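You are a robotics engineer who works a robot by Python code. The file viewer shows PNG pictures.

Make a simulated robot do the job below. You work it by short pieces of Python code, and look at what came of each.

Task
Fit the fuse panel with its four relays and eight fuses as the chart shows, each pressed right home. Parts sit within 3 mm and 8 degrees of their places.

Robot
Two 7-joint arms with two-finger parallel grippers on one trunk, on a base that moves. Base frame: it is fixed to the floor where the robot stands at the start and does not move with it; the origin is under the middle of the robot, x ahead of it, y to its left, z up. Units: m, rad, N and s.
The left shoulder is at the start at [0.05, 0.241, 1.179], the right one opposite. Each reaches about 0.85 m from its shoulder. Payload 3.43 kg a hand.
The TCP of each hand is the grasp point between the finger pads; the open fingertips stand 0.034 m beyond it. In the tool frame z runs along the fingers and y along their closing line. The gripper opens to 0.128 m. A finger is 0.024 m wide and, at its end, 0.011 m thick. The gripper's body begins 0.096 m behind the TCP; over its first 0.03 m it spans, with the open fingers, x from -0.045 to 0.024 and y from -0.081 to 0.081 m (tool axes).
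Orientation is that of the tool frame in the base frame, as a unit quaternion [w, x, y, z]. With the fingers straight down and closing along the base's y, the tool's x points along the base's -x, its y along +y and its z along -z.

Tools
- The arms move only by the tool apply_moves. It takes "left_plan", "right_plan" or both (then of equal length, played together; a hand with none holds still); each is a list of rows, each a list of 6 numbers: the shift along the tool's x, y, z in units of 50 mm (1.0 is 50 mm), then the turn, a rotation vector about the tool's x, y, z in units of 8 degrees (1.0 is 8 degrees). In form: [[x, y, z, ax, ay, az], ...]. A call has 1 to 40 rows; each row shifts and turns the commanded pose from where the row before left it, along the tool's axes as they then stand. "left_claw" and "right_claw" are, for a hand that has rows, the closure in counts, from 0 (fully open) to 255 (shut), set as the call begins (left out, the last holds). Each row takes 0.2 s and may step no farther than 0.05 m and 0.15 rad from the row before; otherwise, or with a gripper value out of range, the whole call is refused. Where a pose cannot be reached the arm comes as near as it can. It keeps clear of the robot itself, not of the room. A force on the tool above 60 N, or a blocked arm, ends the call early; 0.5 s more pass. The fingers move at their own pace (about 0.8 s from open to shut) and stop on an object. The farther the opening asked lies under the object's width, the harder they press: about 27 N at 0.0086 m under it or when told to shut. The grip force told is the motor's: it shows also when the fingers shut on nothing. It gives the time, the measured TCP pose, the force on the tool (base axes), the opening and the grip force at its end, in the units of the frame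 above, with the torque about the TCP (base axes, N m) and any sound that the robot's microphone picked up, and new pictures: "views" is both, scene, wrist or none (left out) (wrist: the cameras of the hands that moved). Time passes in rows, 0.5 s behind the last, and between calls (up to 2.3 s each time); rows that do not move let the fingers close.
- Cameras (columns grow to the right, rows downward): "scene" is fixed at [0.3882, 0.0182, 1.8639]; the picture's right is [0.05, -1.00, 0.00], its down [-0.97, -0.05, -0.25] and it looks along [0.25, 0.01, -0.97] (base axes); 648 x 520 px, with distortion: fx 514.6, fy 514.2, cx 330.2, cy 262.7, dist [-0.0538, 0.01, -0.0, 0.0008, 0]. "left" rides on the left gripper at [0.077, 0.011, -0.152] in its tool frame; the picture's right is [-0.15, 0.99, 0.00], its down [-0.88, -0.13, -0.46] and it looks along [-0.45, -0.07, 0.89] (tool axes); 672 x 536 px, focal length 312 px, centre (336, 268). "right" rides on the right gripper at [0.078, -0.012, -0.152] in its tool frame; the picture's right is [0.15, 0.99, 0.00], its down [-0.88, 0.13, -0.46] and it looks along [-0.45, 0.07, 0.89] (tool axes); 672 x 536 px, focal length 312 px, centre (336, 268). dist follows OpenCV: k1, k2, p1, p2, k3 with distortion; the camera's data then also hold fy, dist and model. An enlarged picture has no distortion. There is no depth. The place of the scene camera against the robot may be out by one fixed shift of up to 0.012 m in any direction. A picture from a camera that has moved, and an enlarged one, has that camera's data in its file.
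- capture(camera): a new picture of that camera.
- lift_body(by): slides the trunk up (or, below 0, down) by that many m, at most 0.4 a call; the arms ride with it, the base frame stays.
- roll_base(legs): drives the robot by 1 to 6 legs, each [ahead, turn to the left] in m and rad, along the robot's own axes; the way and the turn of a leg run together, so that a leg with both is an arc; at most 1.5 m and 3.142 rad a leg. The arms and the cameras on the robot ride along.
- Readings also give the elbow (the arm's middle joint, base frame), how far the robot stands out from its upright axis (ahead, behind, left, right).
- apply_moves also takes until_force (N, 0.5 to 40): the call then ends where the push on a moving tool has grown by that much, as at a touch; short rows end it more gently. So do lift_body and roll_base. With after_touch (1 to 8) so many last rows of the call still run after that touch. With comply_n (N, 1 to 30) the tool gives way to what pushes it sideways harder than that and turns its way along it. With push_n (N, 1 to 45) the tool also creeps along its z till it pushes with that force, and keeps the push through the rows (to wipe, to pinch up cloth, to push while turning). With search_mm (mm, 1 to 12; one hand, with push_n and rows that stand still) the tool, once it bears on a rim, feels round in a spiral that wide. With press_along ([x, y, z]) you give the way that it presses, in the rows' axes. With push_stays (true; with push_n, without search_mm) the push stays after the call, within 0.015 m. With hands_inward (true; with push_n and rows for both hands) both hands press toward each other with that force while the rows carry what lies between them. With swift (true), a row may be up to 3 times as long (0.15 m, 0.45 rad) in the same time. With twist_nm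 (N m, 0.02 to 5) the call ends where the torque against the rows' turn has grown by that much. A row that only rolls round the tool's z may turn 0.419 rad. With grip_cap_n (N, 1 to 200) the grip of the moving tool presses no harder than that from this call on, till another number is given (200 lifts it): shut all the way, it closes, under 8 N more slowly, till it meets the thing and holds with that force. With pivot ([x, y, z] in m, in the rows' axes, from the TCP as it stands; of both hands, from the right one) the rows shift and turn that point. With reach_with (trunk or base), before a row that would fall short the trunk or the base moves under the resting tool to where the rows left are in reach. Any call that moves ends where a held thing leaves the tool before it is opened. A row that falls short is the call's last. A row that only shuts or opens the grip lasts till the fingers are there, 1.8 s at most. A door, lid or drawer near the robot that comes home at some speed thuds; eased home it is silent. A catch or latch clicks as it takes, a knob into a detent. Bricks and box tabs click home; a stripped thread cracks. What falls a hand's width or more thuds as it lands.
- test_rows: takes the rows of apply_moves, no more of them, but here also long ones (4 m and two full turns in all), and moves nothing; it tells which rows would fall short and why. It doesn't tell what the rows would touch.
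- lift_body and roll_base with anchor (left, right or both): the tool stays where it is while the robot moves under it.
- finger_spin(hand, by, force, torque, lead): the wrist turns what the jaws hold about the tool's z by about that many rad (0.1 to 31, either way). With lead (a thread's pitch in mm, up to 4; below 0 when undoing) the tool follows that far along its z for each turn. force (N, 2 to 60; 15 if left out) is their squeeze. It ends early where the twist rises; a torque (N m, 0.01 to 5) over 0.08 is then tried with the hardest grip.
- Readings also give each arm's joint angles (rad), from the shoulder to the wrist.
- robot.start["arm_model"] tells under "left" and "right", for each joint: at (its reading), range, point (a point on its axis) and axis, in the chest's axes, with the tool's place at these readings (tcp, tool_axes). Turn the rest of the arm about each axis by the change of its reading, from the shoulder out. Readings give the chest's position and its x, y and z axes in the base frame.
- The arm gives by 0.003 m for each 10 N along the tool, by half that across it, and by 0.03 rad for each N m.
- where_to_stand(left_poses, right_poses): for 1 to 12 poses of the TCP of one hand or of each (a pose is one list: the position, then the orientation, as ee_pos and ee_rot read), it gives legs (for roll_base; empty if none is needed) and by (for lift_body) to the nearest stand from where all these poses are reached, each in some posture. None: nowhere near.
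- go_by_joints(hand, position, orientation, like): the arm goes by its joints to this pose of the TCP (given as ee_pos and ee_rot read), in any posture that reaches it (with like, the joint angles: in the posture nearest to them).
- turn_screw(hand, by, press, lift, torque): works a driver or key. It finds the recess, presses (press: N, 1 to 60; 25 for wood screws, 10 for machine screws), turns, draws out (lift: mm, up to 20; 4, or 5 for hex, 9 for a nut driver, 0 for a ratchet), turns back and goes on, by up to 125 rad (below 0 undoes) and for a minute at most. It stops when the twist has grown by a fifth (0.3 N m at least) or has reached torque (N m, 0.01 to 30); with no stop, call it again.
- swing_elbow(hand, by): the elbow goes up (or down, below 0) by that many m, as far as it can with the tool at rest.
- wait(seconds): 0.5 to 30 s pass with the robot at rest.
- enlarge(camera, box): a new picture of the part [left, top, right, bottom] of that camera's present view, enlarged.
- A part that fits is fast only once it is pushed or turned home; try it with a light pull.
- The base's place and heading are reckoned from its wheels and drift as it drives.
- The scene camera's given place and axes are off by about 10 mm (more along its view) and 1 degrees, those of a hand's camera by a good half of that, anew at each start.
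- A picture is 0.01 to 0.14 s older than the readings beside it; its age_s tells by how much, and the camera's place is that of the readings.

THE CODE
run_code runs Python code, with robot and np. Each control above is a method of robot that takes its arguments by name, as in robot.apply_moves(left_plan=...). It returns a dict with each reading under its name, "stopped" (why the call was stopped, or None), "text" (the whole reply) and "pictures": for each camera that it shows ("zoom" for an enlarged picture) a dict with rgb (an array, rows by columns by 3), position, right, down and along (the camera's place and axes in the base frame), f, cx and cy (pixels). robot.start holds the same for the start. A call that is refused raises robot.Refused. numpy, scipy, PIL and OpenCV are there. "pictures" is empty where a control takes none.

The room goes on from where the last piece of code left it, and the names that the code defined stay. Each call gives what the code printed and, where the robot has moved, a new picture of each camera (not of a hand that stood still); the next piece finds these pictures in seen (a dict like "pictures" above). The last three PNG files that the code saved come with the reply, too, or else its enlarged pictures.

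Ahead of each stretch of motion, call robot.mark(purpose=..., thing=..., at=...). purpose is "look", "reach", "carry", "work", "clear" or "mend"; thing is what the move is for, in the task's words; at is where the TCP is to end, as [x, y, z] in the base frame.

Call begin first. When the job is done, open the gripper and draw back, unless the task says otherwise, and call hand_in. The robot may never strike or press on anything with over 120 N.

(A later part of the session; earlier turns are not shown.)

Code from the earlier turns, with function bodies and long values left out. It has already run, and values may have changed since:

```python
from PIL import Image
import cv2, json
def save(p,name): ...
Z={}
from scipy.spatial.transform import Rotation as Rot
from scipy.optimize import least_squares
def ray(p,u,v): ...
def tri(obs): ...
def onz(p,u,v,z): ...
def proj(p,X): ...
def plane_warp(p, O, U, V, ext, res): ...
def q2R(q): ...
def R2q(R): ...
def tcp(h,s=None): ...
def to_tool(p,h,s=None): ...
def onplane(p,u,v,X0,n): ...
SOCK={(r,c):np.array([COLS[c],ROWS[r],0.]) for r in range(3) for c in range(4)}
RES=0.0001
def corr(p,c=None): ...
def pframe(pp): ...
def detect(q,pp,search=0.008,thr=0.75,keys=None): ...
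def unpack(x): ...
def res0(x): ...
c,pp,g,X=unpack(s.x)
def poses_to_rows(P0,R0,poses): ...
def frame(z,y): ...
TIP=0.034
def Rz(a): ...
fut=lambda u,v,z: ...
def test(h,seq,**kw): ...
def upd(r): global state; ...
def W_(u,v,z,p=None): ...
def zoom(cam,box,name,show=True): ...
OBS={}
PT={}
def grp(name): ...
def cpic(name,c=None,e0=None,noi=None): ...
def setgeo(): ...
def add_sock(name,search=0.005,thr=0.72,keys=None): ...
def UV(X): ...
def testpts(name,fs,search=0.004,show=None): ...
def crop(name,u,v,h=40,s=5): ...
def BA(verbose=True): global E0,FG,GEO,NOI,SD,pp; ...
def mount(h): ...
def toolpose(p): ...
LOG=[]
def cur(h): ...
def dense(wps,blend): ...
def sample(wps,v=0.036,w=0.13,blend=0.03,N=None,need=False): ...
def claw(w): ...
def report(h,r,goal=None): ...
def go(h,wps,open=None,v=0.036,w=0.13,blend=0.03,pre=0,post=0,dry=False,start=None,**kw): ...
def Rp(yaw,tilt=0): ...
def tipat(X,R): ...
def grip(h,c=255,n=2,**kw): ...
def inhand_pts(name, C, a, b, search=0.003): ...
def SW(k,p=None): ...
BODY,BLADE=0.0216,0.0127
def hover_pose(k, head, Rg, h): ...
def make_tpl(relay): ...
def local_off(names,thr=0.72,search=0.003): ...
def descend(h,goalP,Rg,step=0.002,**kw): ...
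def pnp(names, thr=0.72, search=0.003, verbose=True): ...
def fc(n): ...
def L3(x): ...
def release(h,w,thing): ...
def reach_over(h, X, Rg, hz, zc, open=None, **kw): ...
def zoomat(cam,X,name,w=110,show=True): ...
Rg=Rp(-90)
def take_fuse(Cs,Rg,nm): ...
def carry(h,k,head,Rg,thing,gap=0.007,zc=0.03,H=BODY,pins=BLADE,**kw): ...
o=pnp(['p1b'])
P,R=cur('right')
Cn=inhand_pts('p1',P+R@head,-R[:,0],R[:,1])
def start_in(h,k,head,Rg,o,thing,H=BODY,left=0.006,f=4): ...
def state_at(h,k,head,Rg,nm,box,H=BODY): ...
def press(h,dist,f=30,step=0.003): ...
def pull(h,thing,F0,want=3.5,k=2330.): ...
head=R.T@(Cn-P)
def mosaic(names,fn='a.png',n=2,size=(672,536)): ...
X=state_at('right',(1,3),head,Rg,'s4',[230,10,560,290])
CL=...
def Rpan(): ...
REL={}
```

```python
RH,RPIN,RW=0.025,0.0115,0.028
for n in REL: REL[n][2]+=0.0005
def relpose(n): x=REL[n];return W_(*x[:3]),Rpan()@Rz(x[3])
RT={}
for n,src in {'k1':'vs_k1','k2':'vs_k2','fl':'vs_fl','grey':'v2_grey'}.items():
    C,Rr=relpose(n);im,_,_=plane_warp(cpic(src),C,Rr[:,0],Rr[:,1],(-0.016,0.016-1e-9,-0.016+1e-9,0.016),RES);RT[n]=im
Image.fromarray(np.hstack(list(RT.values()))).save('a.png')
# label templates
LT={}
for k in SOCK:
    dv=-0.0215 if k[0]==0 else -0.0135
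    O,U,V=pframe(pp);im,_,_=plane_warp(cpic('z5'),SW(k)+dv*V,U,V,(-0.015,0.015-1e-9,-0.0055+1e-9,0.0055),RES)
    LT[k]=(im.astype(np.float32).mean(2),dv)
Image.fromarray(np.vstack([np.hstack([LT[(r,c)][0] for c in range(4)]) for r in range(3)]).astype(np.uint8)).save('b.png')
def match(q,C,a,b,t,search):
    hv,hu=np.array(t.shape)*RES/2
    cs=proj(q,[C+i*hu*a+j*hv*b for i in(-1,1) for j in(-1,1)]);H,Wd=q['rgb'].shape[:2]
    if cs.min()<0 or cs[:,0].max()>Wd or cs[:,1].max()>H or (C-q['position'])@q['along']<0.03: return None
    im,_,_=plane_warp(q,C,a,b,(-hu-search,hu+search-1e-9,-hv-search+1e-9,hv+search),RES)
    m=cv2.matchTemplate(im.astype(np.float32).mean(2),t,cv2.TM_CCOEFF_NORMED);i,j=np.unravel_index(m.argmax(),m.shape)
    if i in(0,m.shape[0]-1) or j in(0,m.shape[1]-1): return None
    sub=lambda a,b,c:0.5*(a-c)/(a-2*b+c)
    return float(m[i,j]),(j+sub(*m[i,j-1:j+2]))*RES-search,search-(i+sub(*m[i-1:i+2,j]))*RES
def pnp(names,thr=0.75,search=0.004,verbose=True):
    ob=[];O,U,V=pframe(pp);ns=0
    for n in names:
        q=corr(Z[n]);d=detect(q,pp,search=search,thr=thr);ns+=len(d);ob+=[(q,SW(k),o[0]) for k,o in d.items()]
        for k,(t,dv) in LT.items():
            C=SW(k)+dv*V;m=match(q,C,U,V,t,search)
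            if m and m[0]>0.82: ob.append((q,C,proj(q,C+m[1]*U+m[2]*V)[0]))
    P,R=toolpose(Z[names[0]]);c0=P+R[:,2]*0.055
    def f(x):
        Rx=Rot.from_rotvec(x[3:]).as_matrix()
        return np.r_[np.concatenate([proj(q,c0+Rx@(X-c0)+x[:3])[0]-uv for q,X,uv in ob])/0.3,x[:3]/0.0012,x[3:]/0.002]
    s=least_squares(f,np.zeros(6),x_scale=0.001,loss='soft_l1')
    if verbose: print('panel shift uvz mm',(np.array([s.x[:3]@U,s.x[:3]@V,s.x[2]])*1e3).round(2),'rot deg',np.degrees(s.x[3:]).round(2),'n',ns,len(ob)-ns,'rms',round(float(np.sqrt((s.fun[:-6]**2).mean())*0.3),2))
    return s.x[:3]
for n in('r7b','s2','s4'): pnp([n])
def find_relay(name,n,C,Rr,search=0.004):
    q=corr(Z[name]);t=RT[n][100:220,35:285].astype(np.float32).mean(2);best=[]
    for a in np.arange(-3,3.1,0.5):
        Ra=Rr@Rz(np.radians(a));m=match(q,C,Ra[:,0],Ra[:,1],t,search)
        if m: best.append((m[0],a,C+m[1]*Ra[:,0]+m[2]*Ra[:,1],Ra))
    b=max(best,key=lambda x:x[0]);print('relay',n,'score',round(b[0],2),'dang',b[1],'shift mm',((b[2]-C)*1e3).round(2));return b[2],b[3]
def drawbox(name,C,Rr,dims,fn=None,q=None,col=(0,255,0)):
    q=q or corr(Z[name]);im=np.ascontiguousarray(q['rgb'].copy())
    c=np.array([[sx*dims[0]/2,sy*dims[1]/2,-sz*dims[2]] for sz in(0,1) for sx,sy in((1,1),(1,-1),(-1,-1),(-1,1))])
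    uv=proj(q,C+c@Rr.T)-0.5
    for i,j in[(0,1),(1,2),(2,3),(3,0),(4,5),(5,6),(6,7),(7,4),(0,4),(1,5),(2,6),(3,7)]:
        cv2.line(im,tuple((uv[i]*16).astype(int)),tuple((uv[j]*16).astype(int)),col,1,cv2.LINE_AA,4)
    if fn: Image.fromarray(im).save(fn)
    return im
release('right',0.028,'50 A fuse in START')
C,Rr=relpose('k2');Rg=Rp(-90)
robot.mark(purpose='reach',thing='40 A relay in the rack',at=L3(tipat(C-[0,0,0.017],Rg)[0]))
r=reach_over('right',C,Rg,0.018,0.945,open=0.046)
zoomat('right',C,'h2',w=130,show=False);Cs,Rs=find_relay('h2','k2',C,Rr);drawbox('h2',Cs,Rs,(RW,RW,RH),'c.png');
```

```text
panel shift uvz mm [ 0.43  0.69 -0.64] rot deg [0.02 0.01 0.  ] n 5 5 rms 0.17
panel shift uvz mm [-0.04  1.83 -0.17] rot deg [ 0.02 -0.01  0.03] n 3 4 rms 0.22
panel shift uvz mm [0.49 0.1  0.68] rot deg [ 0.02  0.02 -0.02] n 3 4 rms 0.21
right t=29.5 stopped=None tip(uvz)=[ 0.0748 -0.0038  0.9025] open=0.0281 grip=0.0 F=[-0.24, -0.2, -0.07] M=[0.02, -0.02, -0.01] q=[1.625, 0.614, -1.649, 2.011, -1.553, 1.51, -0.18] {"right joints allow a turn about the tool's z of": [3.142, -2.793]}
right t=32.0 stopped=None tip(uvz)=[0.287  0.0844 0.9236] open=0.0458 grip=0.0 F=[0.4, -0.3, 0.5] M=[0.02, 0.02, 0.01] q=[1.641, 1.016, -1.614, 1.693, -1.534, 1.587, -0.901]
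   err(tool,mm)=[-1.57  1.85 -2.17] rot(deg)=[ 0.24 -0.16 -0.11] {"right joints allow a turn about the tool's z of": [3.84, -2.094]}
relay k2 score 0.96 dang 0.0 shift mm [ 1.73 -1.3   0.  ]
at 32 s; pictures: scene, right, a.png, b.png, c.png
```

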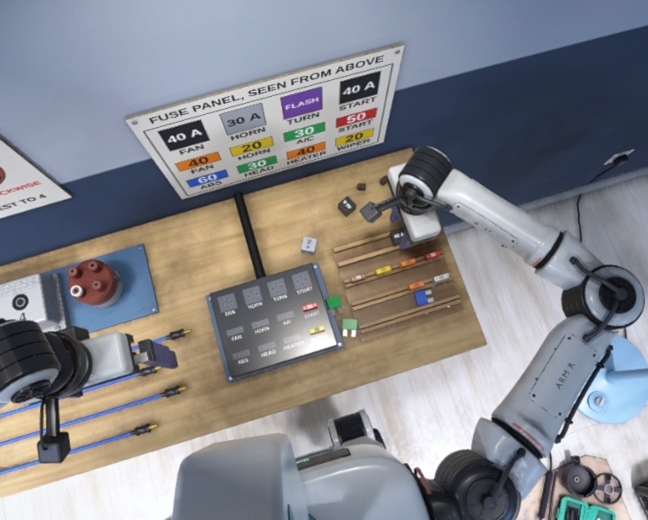

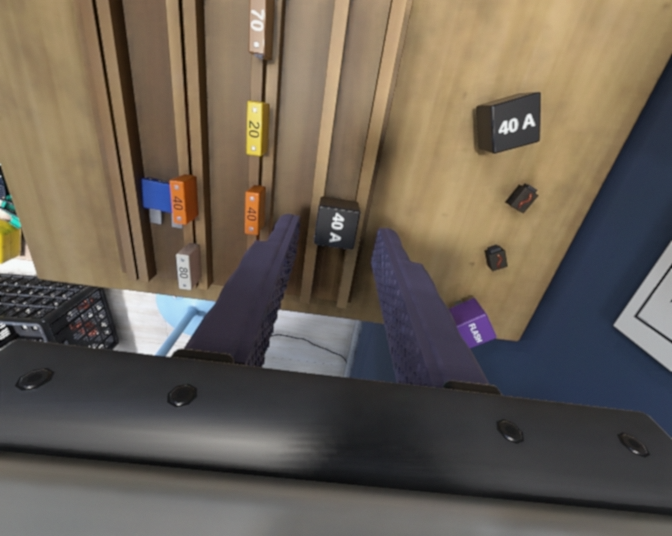

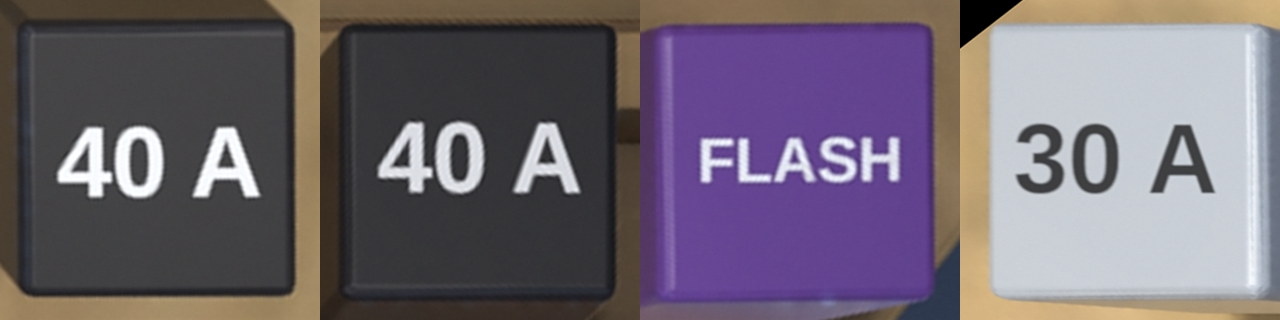

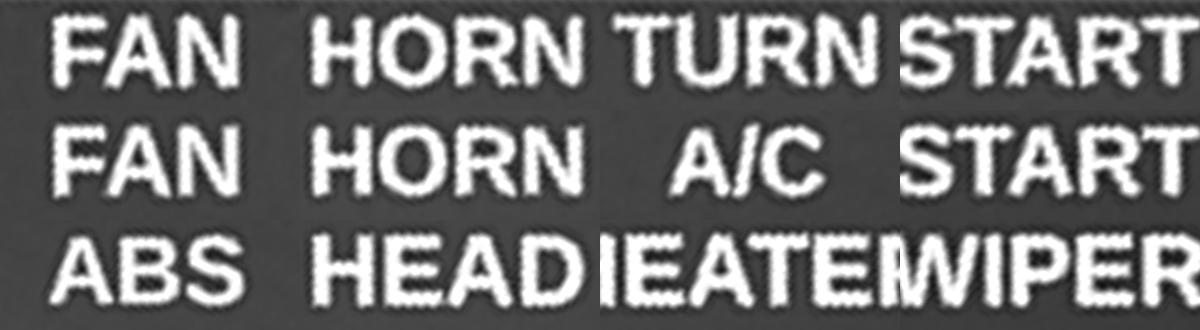

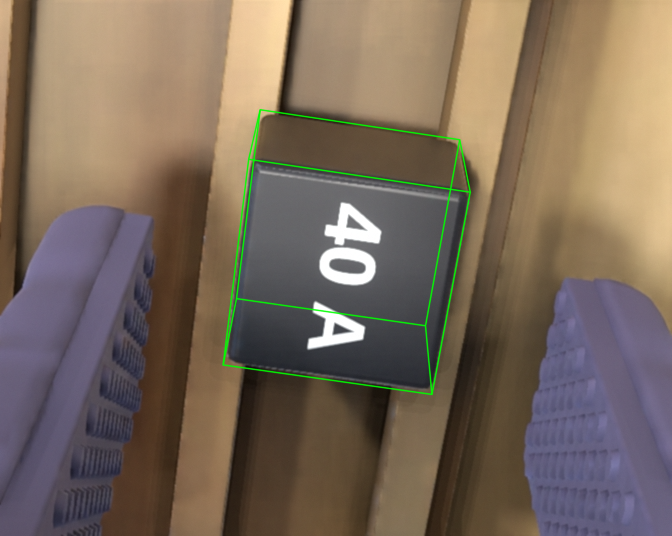

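```python
for n in RT:
    g=RT[n][100:220,35:285].astype(np.float32).mean(2);bg=np.median(g);d=abs(g-bg);m=d>0.5*np.percentile(d,97)
    ys,xs=np.where(m);cx,cy=(xs.min()+xs.max()+1)/2+35,(ys.min()+ys.max()+1)/2+100;print(n,cx,cy)
    RT[n]=cv2.warpAffine(RT[n],np.float32([[1,0,160-cx],[0,1,160-cy]]),(320,320))
    C_,Rr_=relpose(n);REL[n][:2]=UV(C_+Rr_@[(cx-160)*RES,(160-cy)*RES,0])[:2]
def rack_pnp(fs,tag):
    ob=[]
    for n in fs:
        nm=tag+n;zoomat('right',fc(n),nm,110,False);testpts(nm,[n],0.004)
        d=OBS.pop(nm,{});ob+=[(corr(Z[nm]),PT[k],o[0]) for k,o in d.items()]
    f=lambda x:np.r_[np.concatenate([proj(q,X+x)[0]-uv for q,X,uv in ob])/0.5,x/0.001]
    s=least_squares(f,np.zeros(3),x_scale=0.001,loss='soft_l1');print('rack shift',(s.x*1e3).round(2),np.sqrt((s.fun[:-3]**2).mean())*0.5);return s.x
zoom('right',[460,75,560,165],'v3_k1',False);zoom('right',[425,280,535,368],'v3_fl',False);zoom('right',[110,155,220,243],'v3_blue',False)
o=rack_pnp(['y2','o1','o2'],'h2')
C,Rr=relpose('k2');Cs,Rs=find_relay('h2','k2',C+[0,0,o[2]],Rr)
g=tipat(Cs-[0,0,0.017],Rg)
go('right',[tipat(Cs+[0,0,0.008],Rg),g],v=0.02,blend=0.005)
grip('right')
o=rack_pnp(['y2','o1'],'g2')
zoom('right',[275,195,405,299],'g2',False);Cn,Rn_=find_relay('g2','k2',C+o,Rr);P,R=cur('right');head=R.T@(Cn-P);hR=R.T@Rn_;print('head',head)
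drawbox('g2',Cn,Rn_,(RW,RW,RH),'a.png')
carry('right',(0,3),head,Rg,'40 A relay to START',zc=0.035,H=RH,pins=RPIN)
zoom('right',[275,185,405,299],'p2',False)
zoom('right',[130,20,480,290],'p2b');o=pnp(['p2b'])
P,R=cur('right');Cn,Rn_=find_relay('p2','k2',P+R@head,R@hR);print(UV(Cn-o),SOCK[(0,3)]);drawbox('p2',Cn,Rn_,(RW,RW,RH),'b.png');
```

```text
k1 158.5 162.0
k2 158.5 157.5
fl 160.0 160.0
grey 155.5 158.5
h2y2 [('y2', 0.88, array([1.63, 0.84]), np.float64(21.09), np.float64(0.1))]
h2o1 [('o1', 0.94, array([1.93, 0.68]), np.float64(21.08), np.float64(0.1))]
h2o2 [('o2', 0.94, array([1.88, 0.89]), np.float64(21.08), np.float64(0.1))]
rack shift [ 1.57 -1.09  0.93] 0.3294070036771414
relay k2 score 0.96 dang 0.0 shift mm [ 1.57 -1.01  0.  ]
right t=33.1 stopped=None tip(uvz)=[0.2856 0.0834 0.8859] open=0.0458 grip=0.1 F=[-0.3, -0.1, 0.2] M=[0.0, 0.01, 0.03] q=[1.571, 1.023, -1.634, 1.696, -1.574, 1.506, -0.901]
   err(tool,mm)=[ 0.94 -0.63  1.4 ] rot(deg)=[ 0.02  0.26 -0.03] {"right joints allow a turn about the tool's z of": [3.84, -2.094]}
right t=34.3 stopped=None tip(uvz)=[0.2855 0.0835 0.8858] open=0.0269 grip=27.0 F=[-0.36, -0.1, 0.01] M=[-0.03, 0.01, 0.01] q=[1.571, 1.021, -1.634, 1.696, -1.576, 1.506, -0.901] {"right joints allow a turn about the tool's z of": [3.84, -2.094]}
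g2y2 [('y2', 0.94, array([0.48, 0.92]), np.float64(20.88), np.float64(0.0))]
g2o1 [('o1', 0.97, array([0.24, 1.18]), np.float64(20.86), np.float64(0.1))]
rack shift [ 0.84 -0.3  -0.82] 0.22565512665426077
relay k2 score 0.92 dang 0.0 shift mm [-0.11 -0.03  0.  ]
head [-0.0002 -0.      0.0173]
right t=36.7 stopped=None tip(uvz)=[0.0741 0.0542 0.9246] open=0.0269 grip=27.4 F=[0.3, 0.0, -0.6] M=[0.01, 0.01, -0.01] q=[1.646, 0.55, -1.606, 1.775, -1.51, 1.562, -0.351]
   err(tool,mm)=[ 0.55  0.31 -1.24] rot(deg)=[-0.05 -0.04  0.  ] {"right joints allow a turn about the tool's z of": [3.316, -2.618]}
panel shift uvz mm [0.75 0.68 0.4 ] rot deg [-0.01 -0.    0.  ] n 1 3 rms 0.3
relay k2 score 0.97 dang 0.0 shift mm [-0.01  0.   -0.  ]
[0.0736 0.0536 0.9409] [0.0749 0.0539 0.    ]
at 37 s; pictures: scene, right, a.png, p2b.png, b.png
```

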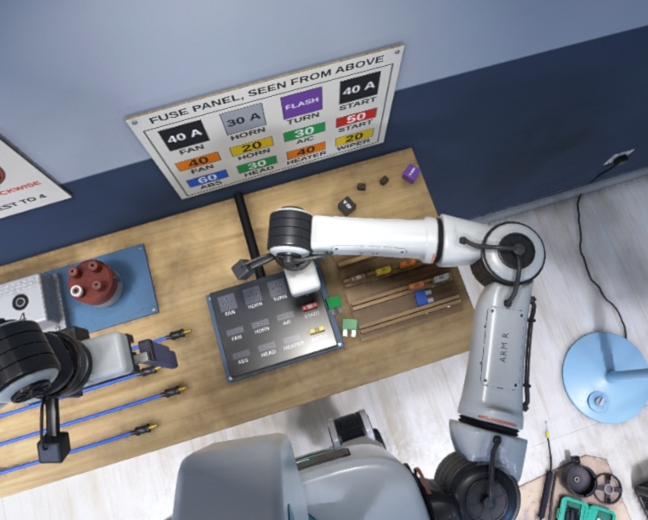

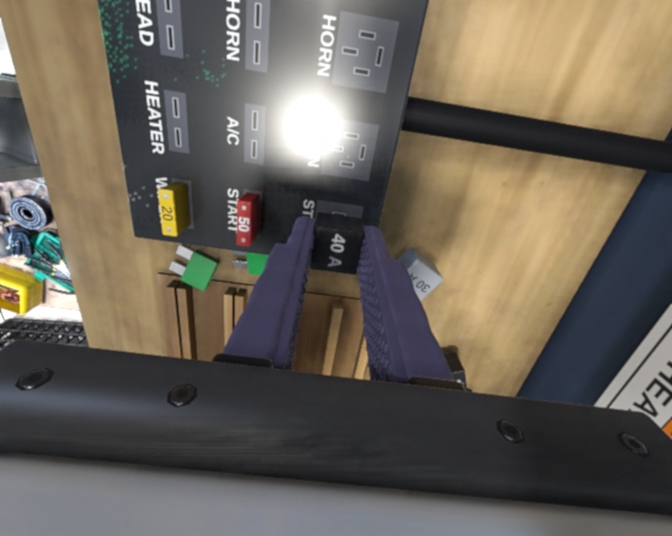

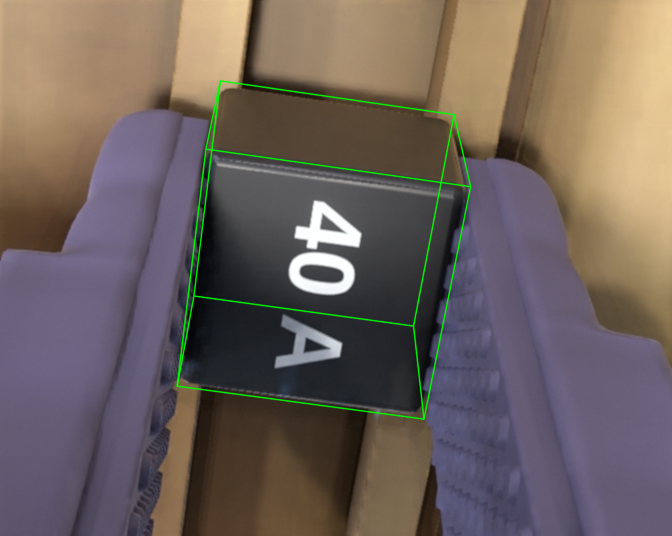

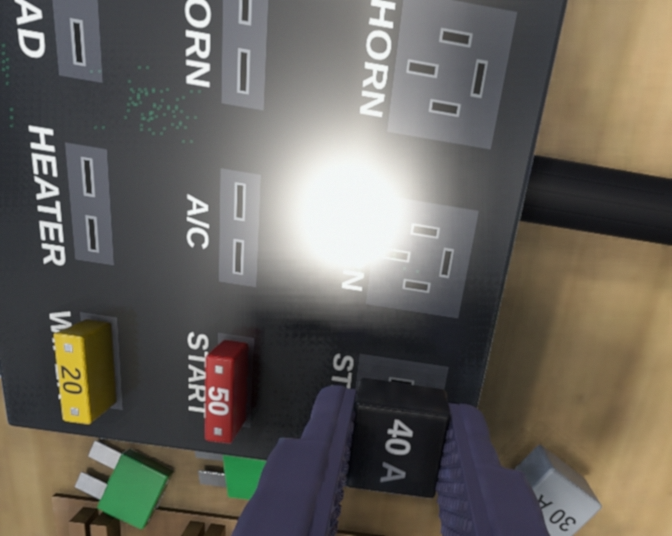

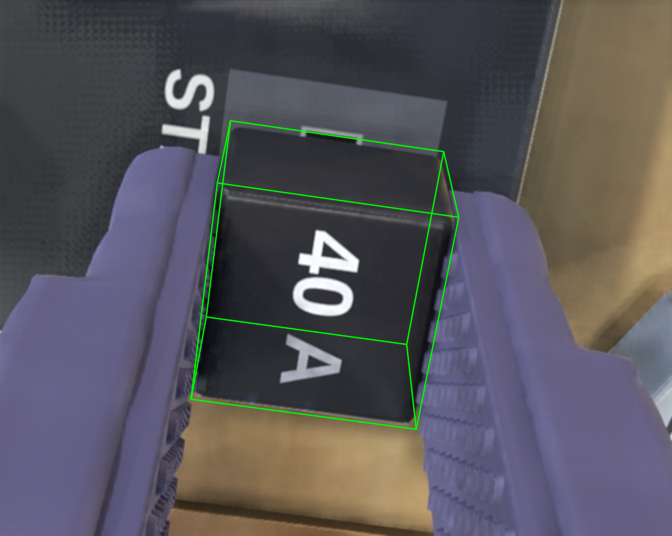

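```python
zoom('right',[200,0,440,190],'p2c',False);zoom('right',[130,60,290,200],'p2d',False)
o=pnp(['p2b','p2c','p2d'])
def drawsock(name,k,o,im=None):
    q=corr(Z[name]);im=np.ascontiguousarray(q['rgb'].copy()) if im is None else im;O,U,V=pframe(pp);s=50/48
    rs=[(0,0,0.032,0.030),(0,0.008,0.0085,0.0032),(-0.008,0,0.0032,0.0085),(0.008,0,0.0032,0.0085),(0,-0.008,0.0032,0.0085)] if k[0]==0 else [(0,0,0.032,0.0115),(-0.0078,0,0.0102,0.0032),(0.0078,0,0.0102,0.0032)]
    for cu,cv,a,b in rs:
        uv=proj(q,[SW(k)+o+s*((cu+i*a/2)*U+(cv+j*b/2)*V) for i,j in((1,1),(1,-1),(-1,-1),(-1,1))])-0.5
        cv2.polylines(im,[(uv*16).astype(np.int32)],True,(255,0,0),1,cv2.LINE_AA,4)
    return im
Image.fromarray(drawsock('p2',(0,3),o)).save('a.png')
print(UV(Cn-o))
r=start_in('right',(0,3),head,Rg,o,'press the 40 A relay home in START',H=RH,left=0.007)
X=state_at('right',(0,3),head,Rg,'s1',[110,0,480,295],H=RH)
if X[2]<0.009:
    r=press('right',X[2]+0.012,f=35)
    X=state_at('right',(0,3),head,Rg,'s2',[110,0,480,295],H=RH)
    zoom('right',[275,185,405,299],'p3',False);P,R=cur('right');find_relay('p3','k2',P+R@head,R@hR);save(Z['p3'],'b.png')
```

```text
panel shift uvz mm [0.72 0.7  0.37] rot deg [-0.   -0.01  0.03] n 2 7 rms 0.48
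[0.0736 0.0535 0.9409]
right t=38.5 stopped=stopped in row 5 (right hand): the force on the tool changed by as much as was asked; the commanded pose now lies on the row's line, as far along as the tool got tip(uvz)=[0.0743 0.0547 0.9119] open=0.0269 grip=26.9 F=[-0.3, 0.9, -0.2] M=[0.05, -0.03, 0.01] q=[1.625, 0.557, -1.616, 1.782, -1.532, 1.541, -0.351] {"right joints allow a turn about the tool's z of": [3.316, -2.618], 'stopped in row 5 (right hand)': "the force on the tool changed by as much as was asked; the commanded pose now lies on the row's line, as far along as the tool got"}
panel shift uvz mm [ 0.1   1.02 -1.27] rot deg [ 0.01 -0.02  0.05] n 1 3 rms 0.3
head minus home (u,v,z) mm [-0.44 -0.33  8.37]
right t=40.2 stopped=None tip(uvz)=[0.0743 0.0556 0.9042] open=0.0269 grip=26.9 F=[-1.6, -1.4, 23.7] M=[-0.16, 0.18, 0.02] q=[1.607, 0.557, -1.623, 1.778, -1.55, 1.525, -0.354] {"right joints allow a turn about the tool's z of": [3.316, -2.618], 'heard': 'snap'}
panel shift uvz mm [ 0.08  1.96 -0.57] rot deg [ 0.   -0.01 -0.03] n 1 2 rms 0.37
head minus home (u,v,z) mm [-0.35 -0.43 -0.04]
relay k2 score 0.98 dang 0.0 shift mm [-0.01 -0.   -0.  ]
at 40 s; pictures: scene, right, a.png, b.png
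```

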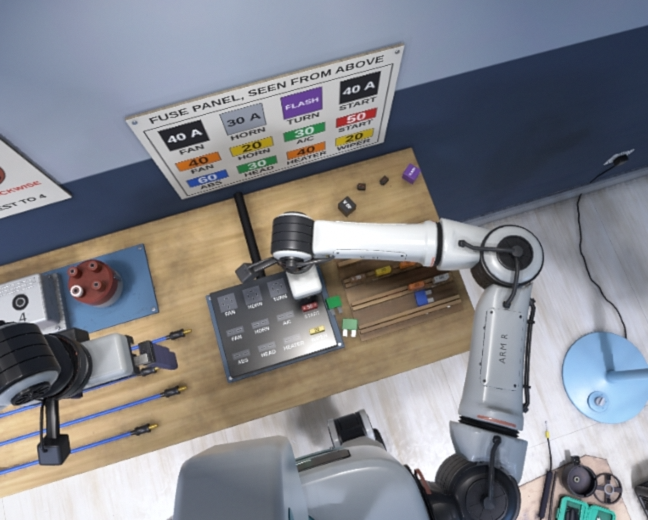

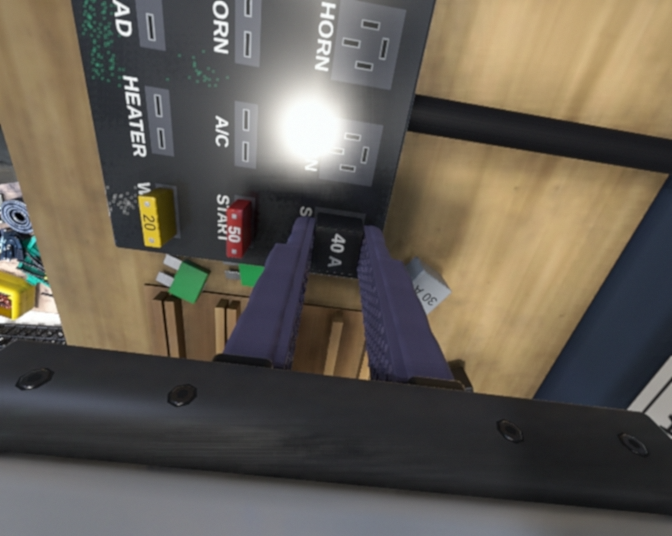

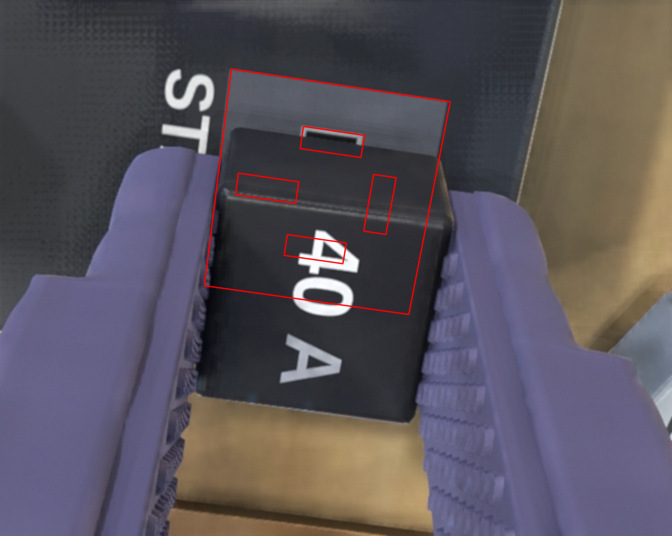

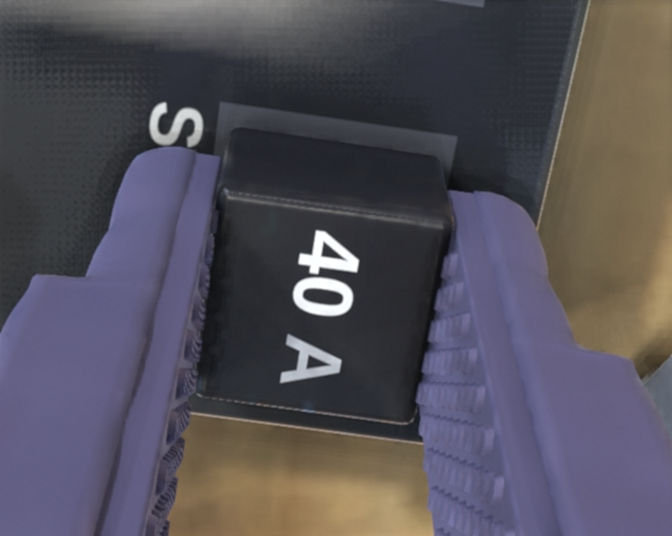

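```python
def pull(h,thing,dist):
    P,R=cur(h);d=R.T@[0,0,1.]
    robot.mark(purpose='work',thing='light pull on the '+thing,at=L3(P))
    fr=[0.35,0.35,0.2,0.1] if dist>0.004 else [0.6,0.4]
    r=upd(robot.apply_moves(**{h+'_plan':[L3(np.r_[d*dist*a/0.05,0,0,0]) for a in fr]+[[0.]*6]*2}));report(h,r);return r
r=pull('right','40 A relay in START',0.013)
X=state_at('right',(0,3),head,Rg,'s3',[110,0,480,295],H=RH)
zoom('scene',[360,115,500,245],'wall')
q=cpic('over');print('table back edge',UV(onz(q,447,79,0.86)),UV(onz(q,190,151,0.86)),'front',UV(onz(q,568,397,0.86)))
```

```text
right t=41.5 stopped=None tip(uvz)=[0.0737 0.0536 0.9061] open=0.0269 grip=27.1 F=[0.0, 3.09, -2.48] M=[0.22, 0.01, -0.04] q=[1.611, 0.555, -1.623, 1.782, -1.548, 1.531, -0.351] {"right joints allow a turn about the tool's z of": [3.316, -2.618]}
panel shift uvz mm [-0.44 -0.15  1.03] rot deg [-0.    0.02 -0.  ] n 1 2 rms 0.4
head minus home (u,v,z) mm [-0.57 -0.18  0.29]
table back edge [0.388  0.2754 0.86  ] [0.0284 0.2772 0.86  ] front [ 0.386  -0.1714  0.86  ]
at 42 s; pictures: scene, wall.png
```

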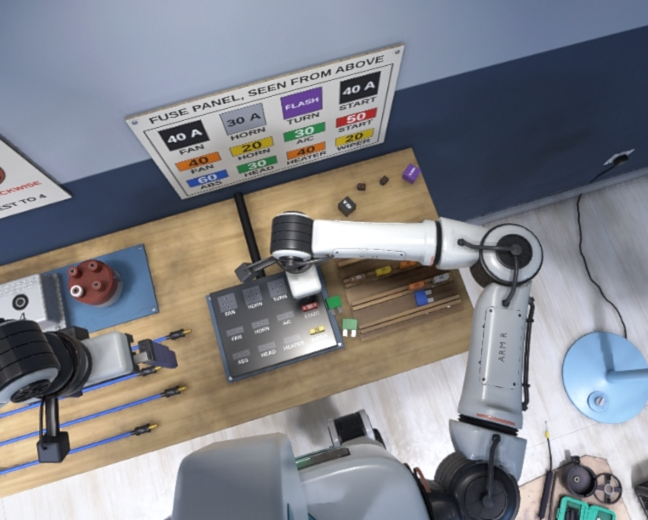

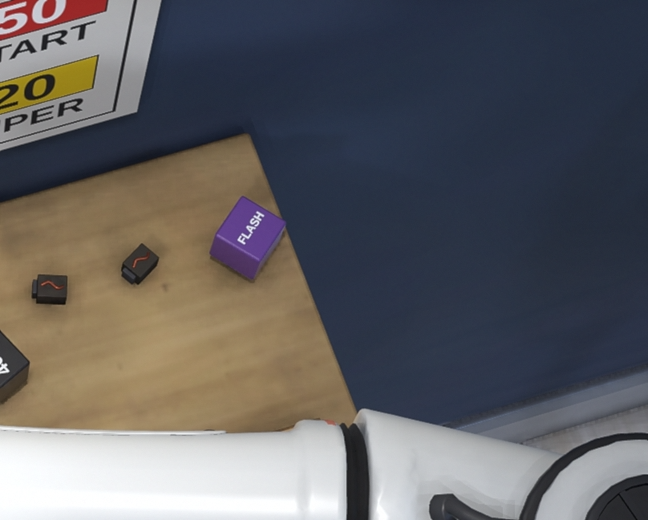

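```python
HB=np.array([[x,y,z] for x in(-0.045,0.03) for y in(-0.081,0.081) for z in(-0.096,-0.2)]+[[x,y,z] for x in(0.06,0.105) for y in(-0.035,0.035) for z in(-0.14,-0.19)]+[[x,y,-0.28] for x in(-0.05,0.05) for y in(-0.05,0.05)])
def maxv(P,R): return max(UV(P+R@b)[1] for b in HB)
C,Rr=relpose('fl');yawF=np.degrees(REL['fl'][3])-90
Rg=Rp(yawF,-22)
def relay_grip(C,Rg,depth=0.017): return C-[0,0,0.009]+Rg[:,2]*(depth-0.009)/-Rg[2,2]
Tg=relay_grip(C,Rg);print(UV(Tg),maxv(*tipat(Tg,Rg)),Rg[:,2])
P,R=cur('right');tip=P+R[:,2]*TIP
hov=Tg-Rg[:,2]*0.04
w=[tipat(np.r_[tip[:2],0.95],R),tipat(np.r_[(hov-Rg[:,2]*0.02)[:2],0.95],Rg),tipat(hov,Rg)]
print(max(maxv(*s_) for s_ in sample([(P,R)]+w)))
go('right',w+[tipat(Tg,Rg)],dry=True)
release('right',0.044,'40 A relay in START')
robot.mark(purpose='reach',thing='purple flasher relay',at=L3(tipat(Tg,Rg)[0]))
r=go('right',w,blend=0.02)
zoomat('right',C,'h3',w=130,show=False);Cs,Rs=find_relay('h3','fl',C,Rr);drawbox('h3',Cs,Rs,(RW,RW,RH),'c.png');
```

```text
[0.3617 0.2101 0.8787] 0.2691611828663234 [ 0.3198 -0.195  -0.9272]
0.25983667207380506
14 every row is in reach
right t=42.7 stopped=None tip(uvz)=[0.0738 0.0536 0.9062] open=0.0441 grip=0.0 F=[-0.06, 0.13, -0.2] M=[0.0, -0.02, -0.03] q=[1.609, 0.555, -1.621, 1.78, -1.548, 1.531, -0.351] {"right joints allow a turn about the tool's z of": [3.316, -2.618]}
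right t=45.7 stopped=None tip(uvz)=[0.3516 0.2022 0.9157] open=0.0441 grip=0.0 F=[0.0, -0.5, -0.4] M=[-0.02, -0.01, 0.0] q=[1.672, 0.84, -1.754, 1.442, -1.878, 1.456, -1.607]
   err(tool,mm)=[-1.89  0.26  0.92] rot(deg)=[ 0.32 -0.17  0.29] {"right joints allow a turn about the tool's z of": [4.712, -1.396]}
relay fl score 0.98 dang 0.0 shift mm [3.19 1.08 0.  ]
at 46 s; pictures: scene, right, c.png
```

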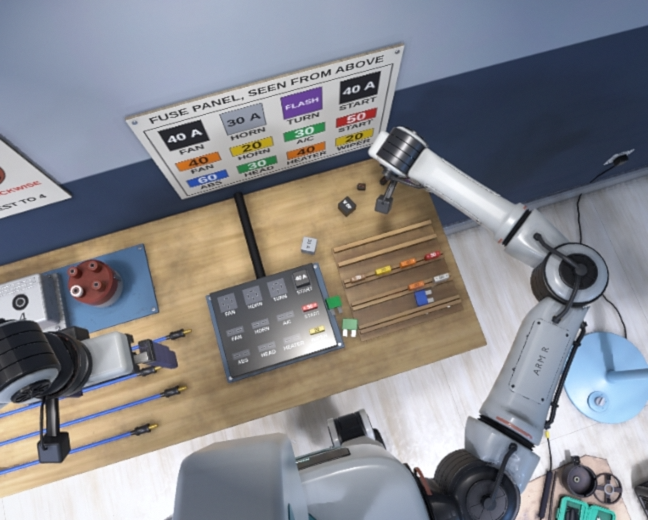

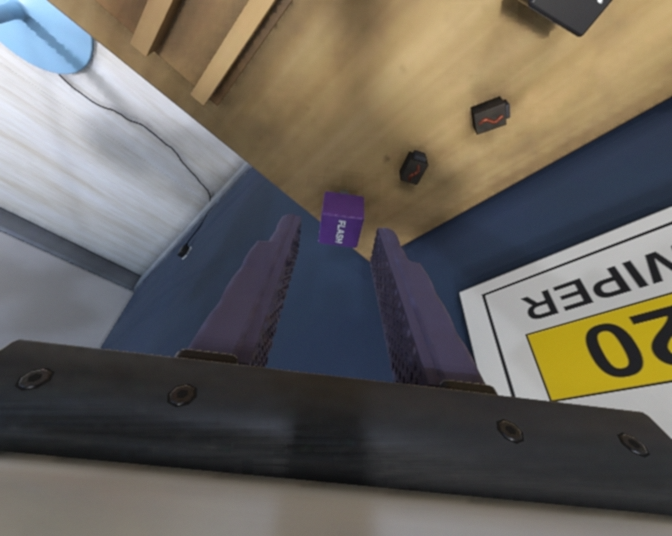

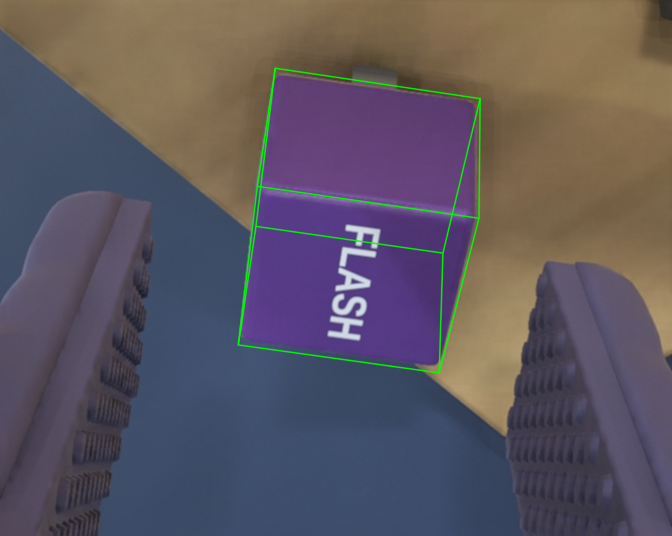

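```python
E=np.array([l[1] for l in LOG if l[0]=='right']);print(E.mean(0)*1e3,E.std(0)*1e3,len(E));TB=E.mean(0)
def both(h='right'):
    P,R=cur(h);Pr,_=tcp(h);return (P+Pr-R@TB)/2,R,P
Pm0,R0,Pc0=both();print('reading diff',(Pm0-Pc0)*1e3)
# depth of the relay along the ray, with the averaged pose
Cs,Rs=find_relay('h3','fl',C+[0,0,(Pc0-Pm0)[2]],Rr)
Tg=relay_grip(Cs,Rg);g=tipat(Tg,Rg);print(maxv(*g))
go('right',[tipat(Tg-Rg[:,2]*0.025,Rg),g],v=0.02,blend=0.005)
Pm1,R1,Pc1=both()
grip('right')
Pm2,R2,Pc2=both()
est=[g[0]+(Pm0-Pc0),Pm1,Pm2];print([UV(e) for e in est])
Pt=np.mean(est,0)
zoom('right',[275,180,405,284],'g3',False);Cn,Rn_=find_relay('g3','fl',C+(Pc2-Pt),Rr);P,R=cur('right');head=R.T@(Cn-P);hR=R.T@Rn_;print('head',head, 'hover-based',R.T@(Cs-g[0]))
drawbox('g3',Cn,Rn_,(RW,RW,RH),'a.png');
```

```text
[-1.0255 -0.025  -0.0878] [0.6741 0.9894 0.9027] 26
reading diff [-1.023  -0.7195 -0.2553]
relay fl score 0.99 dang 0.0 shift mm [2.98 1.19 0.  ]
0.27236764583683754
right t=47.0 stopped=None tip(uvz)=[0.3621 0.2116 0.8788] open=0.0441 grip=0.0 F=[-0.4, 0.3, 0.2] M=[0.02, 0.01, -0.01] q=[1.6, 0.82, -1.765, 1.363, -1.901, 1.365, -1.639]
   err(tool,mm)=[ 0.46 -1.72 -0.13] rot(deg)=[-0.12  0.19 -0.02] {"right joints allow a turn about the tool's z of": [4.712, -1.396]}
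right t=47.9 stopped=None tip(uvz)=[0.3624 0.2116 0.8787] open=0.0267 grip=27.1 F=[0.02, -0.04, -0.07] M=[-0.03, -0.04, -0.05] q=[1.6, 0.822, -1.765, 1.363, -1.901, 1.365, -1.639] {"right joints allow a turn about the tool's z of": [4.712, -1.396]}
[array([0.3519, 0.2042, 0.9102]), array([0.3514, 0.2032, 0.9099]), array([0.3516, 0.2031, 0.9097])]
relay fl score 0.98 dang -0.5 shift mm [1.4  0.49 0.  ]
head [-0.0036  0.      0.0168] hover-based [-0.0034 -0.      0.017 ]
at 48 s; pictures: scene, right, a.png
```

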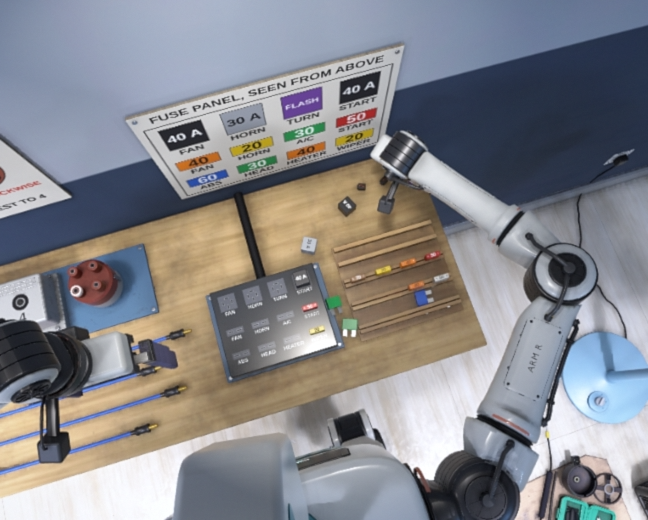

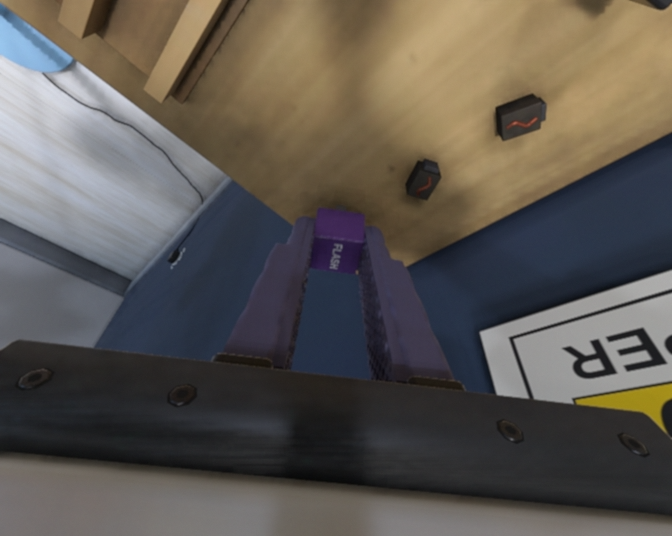

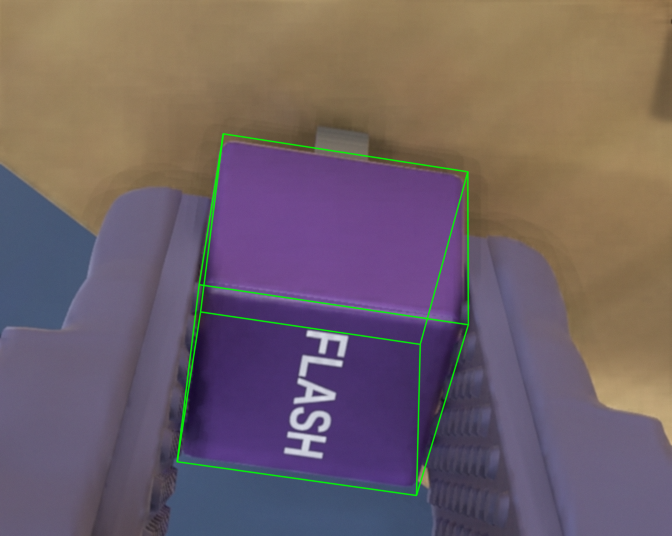

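```python
Rg=Rpan()@hR.T
P,R=cur('right')
k=(0,2)
robot.mark(purpose='carry',thing='flasher relay to TURN',at=L3(hover_pose(k,head,Rg,RH)[0]))
hv=hover_pose(k,head,Rg,RH+RPIN+0.006);top=hv[0][2]-0.006+0.042
P1=P-R[:,2]*(top-P[2])/-R[2,2]
w=[(P1,R),(np.r_[hv[0][:2],top],Rg),hv]
print(max(maxv(*s_) for s_ in sample([(P,R)]+w)))
r=go('right',w,blend=[0.03,0.014])
zoom('right',[275,180,405,284],'p2',False)
zoom('right',[130,50,460,310],'p2b');zoom('right',[220,80,420,240],'p2c',False);o=pnp(['p2b','p2c'])
P,R=cur('right');Cn,Rn_=find_relay('p2','fl',P+R@head,R@hR);print(UV(Cn-o),SOCK[k])
im=drawbox('p2',Cn,Rn_,(RW,RW,RH));Image.fromarray(drawsock('p2',k,o,im)).save('a.png')
```

```text
0.26669637690544673
right t=51.3 stopped=None tip(uvz)=[0.028  0.0526 0.9219] open=0.0267 grip=27.3 F=[-0.1, 0.4, 0.3] M=[0.03, -0.01, 0.0] q=[1.772, 0.077, -1.831, 1.473, -1.438, 1.721, -0.237]
   err(tool,mm)=[-0.01 -1.49 -0.11] rot(deg)=[-0.19 -0.09 -0.06] {"right joints allow a turn about the tool's z of": [3.316, -2.618]}
panel shift uvz mm [0.95 0.72 0.05] rot deg [0.04 0.01 0.07] n 7 8 rms 0.39
relay fl score 0.92 dang 0.0 shift mm [-0.04  0.1  -0.  ]
[0.0239 0.0518 0.9391] [0.025  0.0539 0.    ]
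at 51 s; pictures: scene, right, p2b.png, a.png
```

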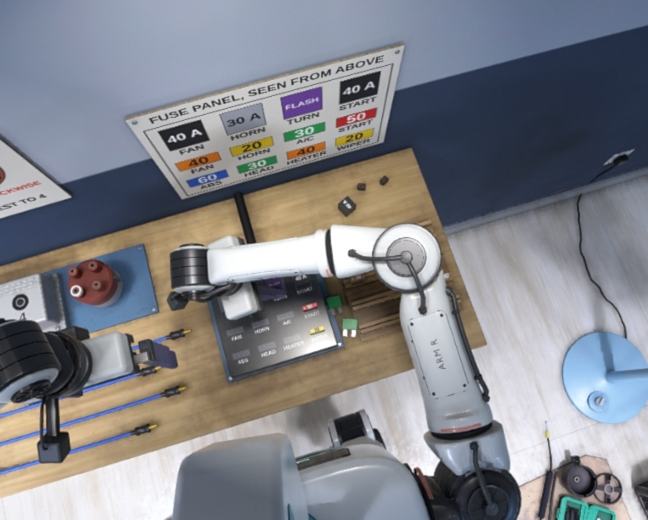

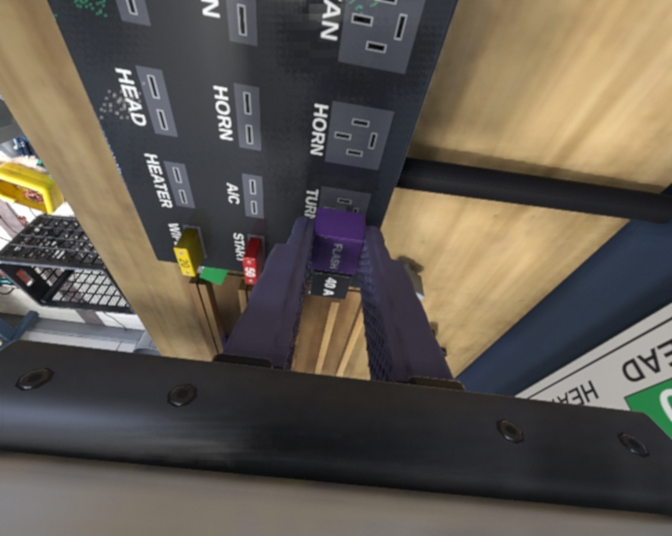

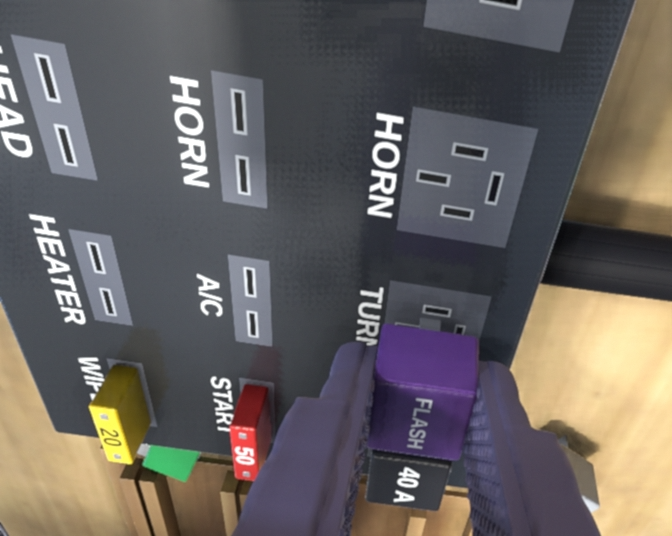

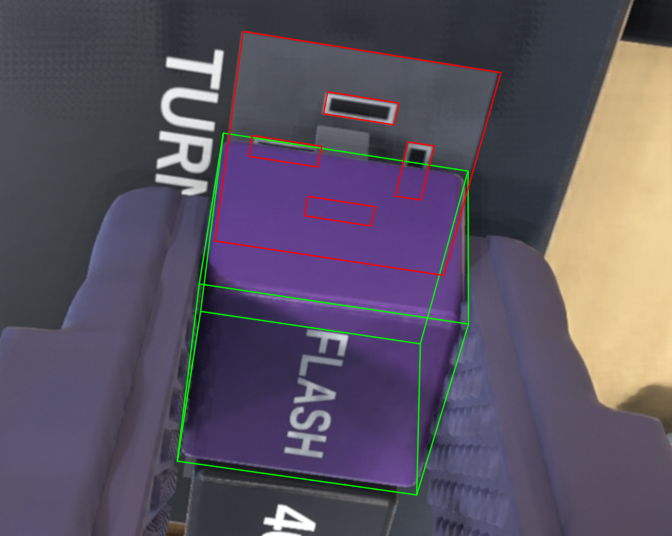

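```python
zoom('scene',[250,270,300,310],'sc1')
try:
    Csn,_=find_relay('sc1','fl',Cn-o,Rn_);print('scene says',UV(Csn))
    q=corr(Z['sc1']);u_,v_=proj(q,Csn)[0];q2=corr(Z['p2']);q2['position']=q2['position']-o;u2,v2=proj(q2,Cn-o)[0]
    Xt,e=tri([(q,u_,v_),(q2,u2,v2)]);print('triangulated',UV(Xt),e)
except Exception as ex: print(ex)
```

```text
relay fl score 0.9 dang 0.0 shift mm [0.19 0.3  0.  ]
scene says [0.0237 0.052  0.9391]
triangulated [0.0237 0.0519 0.9394] [np.float64(0.00012413068672902515), np.float64(0.0001241306867290562)]
at 51 s; pictures: sc1.png
```

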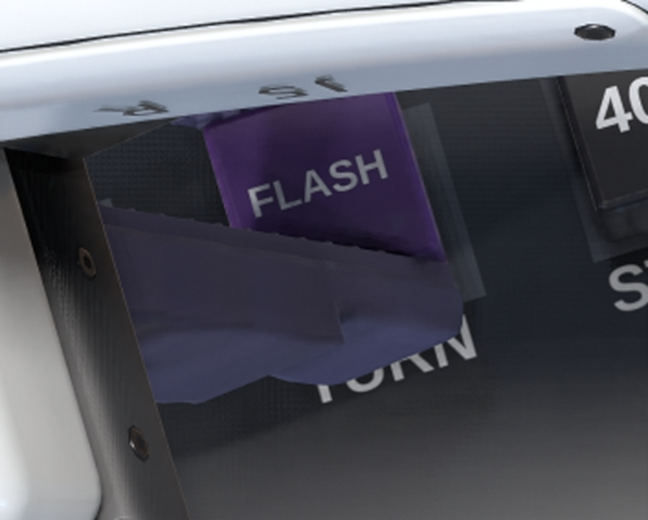

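```python
head=R.T@(Xt+o-P)
r=start_in('right',k,head,Rg,o,'press the flasher relay home in TURN',H=RH,left=0.007)
X=state_at('right',k,head,Rg,'s1',[130,30,460,310],H=RH)
if X[2]<0.009:
    r=press('right',X[2]+0.011,f=35)
    X=state_at('right',k,head,Rg,'s2',[130,30,460,310],H=RH)
zoom('right',[275,180,405,284],'p3',False);P,R=cur('right');find_relay('p3','fl',P+R@head,R@hR);save(Z['p3'],'b.png')
```

```text
right t=52.4 stopped=None tip(uvz)=[0.0281 0.0547 0.9127] open=0.0267 grip=27.5 F=[-0.4, 0.8, 2.7] M=[0.02, 0.02, 0.01] q=[1.754, 0.079, -1.841, 1.466, -1.452, 1.707, -0.243] {"right joints allow a turn about the tool's z of": [3.316, -2.618]}
panel shift uvz mm [ 0.03  0.87 -0.2 ] rot deg [ 0.02 -0.04  0.  ] n 4 5 rms 0.36
head minus home (u,v,z) mm [-0.19 -0.11  8.81]
right t=54.0 stopped=None tip(uvz)=[0.0272 0.054  0.9045] open=0.0267 grip=26.7 F=[-3.2, -0.5, 28.5] M=[-0.16, 0.17, -0.02] q=[1.735, 0.07, -1.852, 1.447, -1.463, 1.702, -0.25] {"right joints allow a turn about the tool's z of": [3.316, -2.618], 'heard': 'snap'}
panel shift uvz mm [-0.81  0.16  0.17] rot deg [-0.01 -0.03  0.04] n 4 5 rms 0.38
head minus home (u,v,z) mm [-0.37  0.09  0.25]
relay fl score 0.93 dang 0.0 shift mm [-0.14 -0.02  0.  ]
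at 54 s; pictures: scene, right, b.png
```

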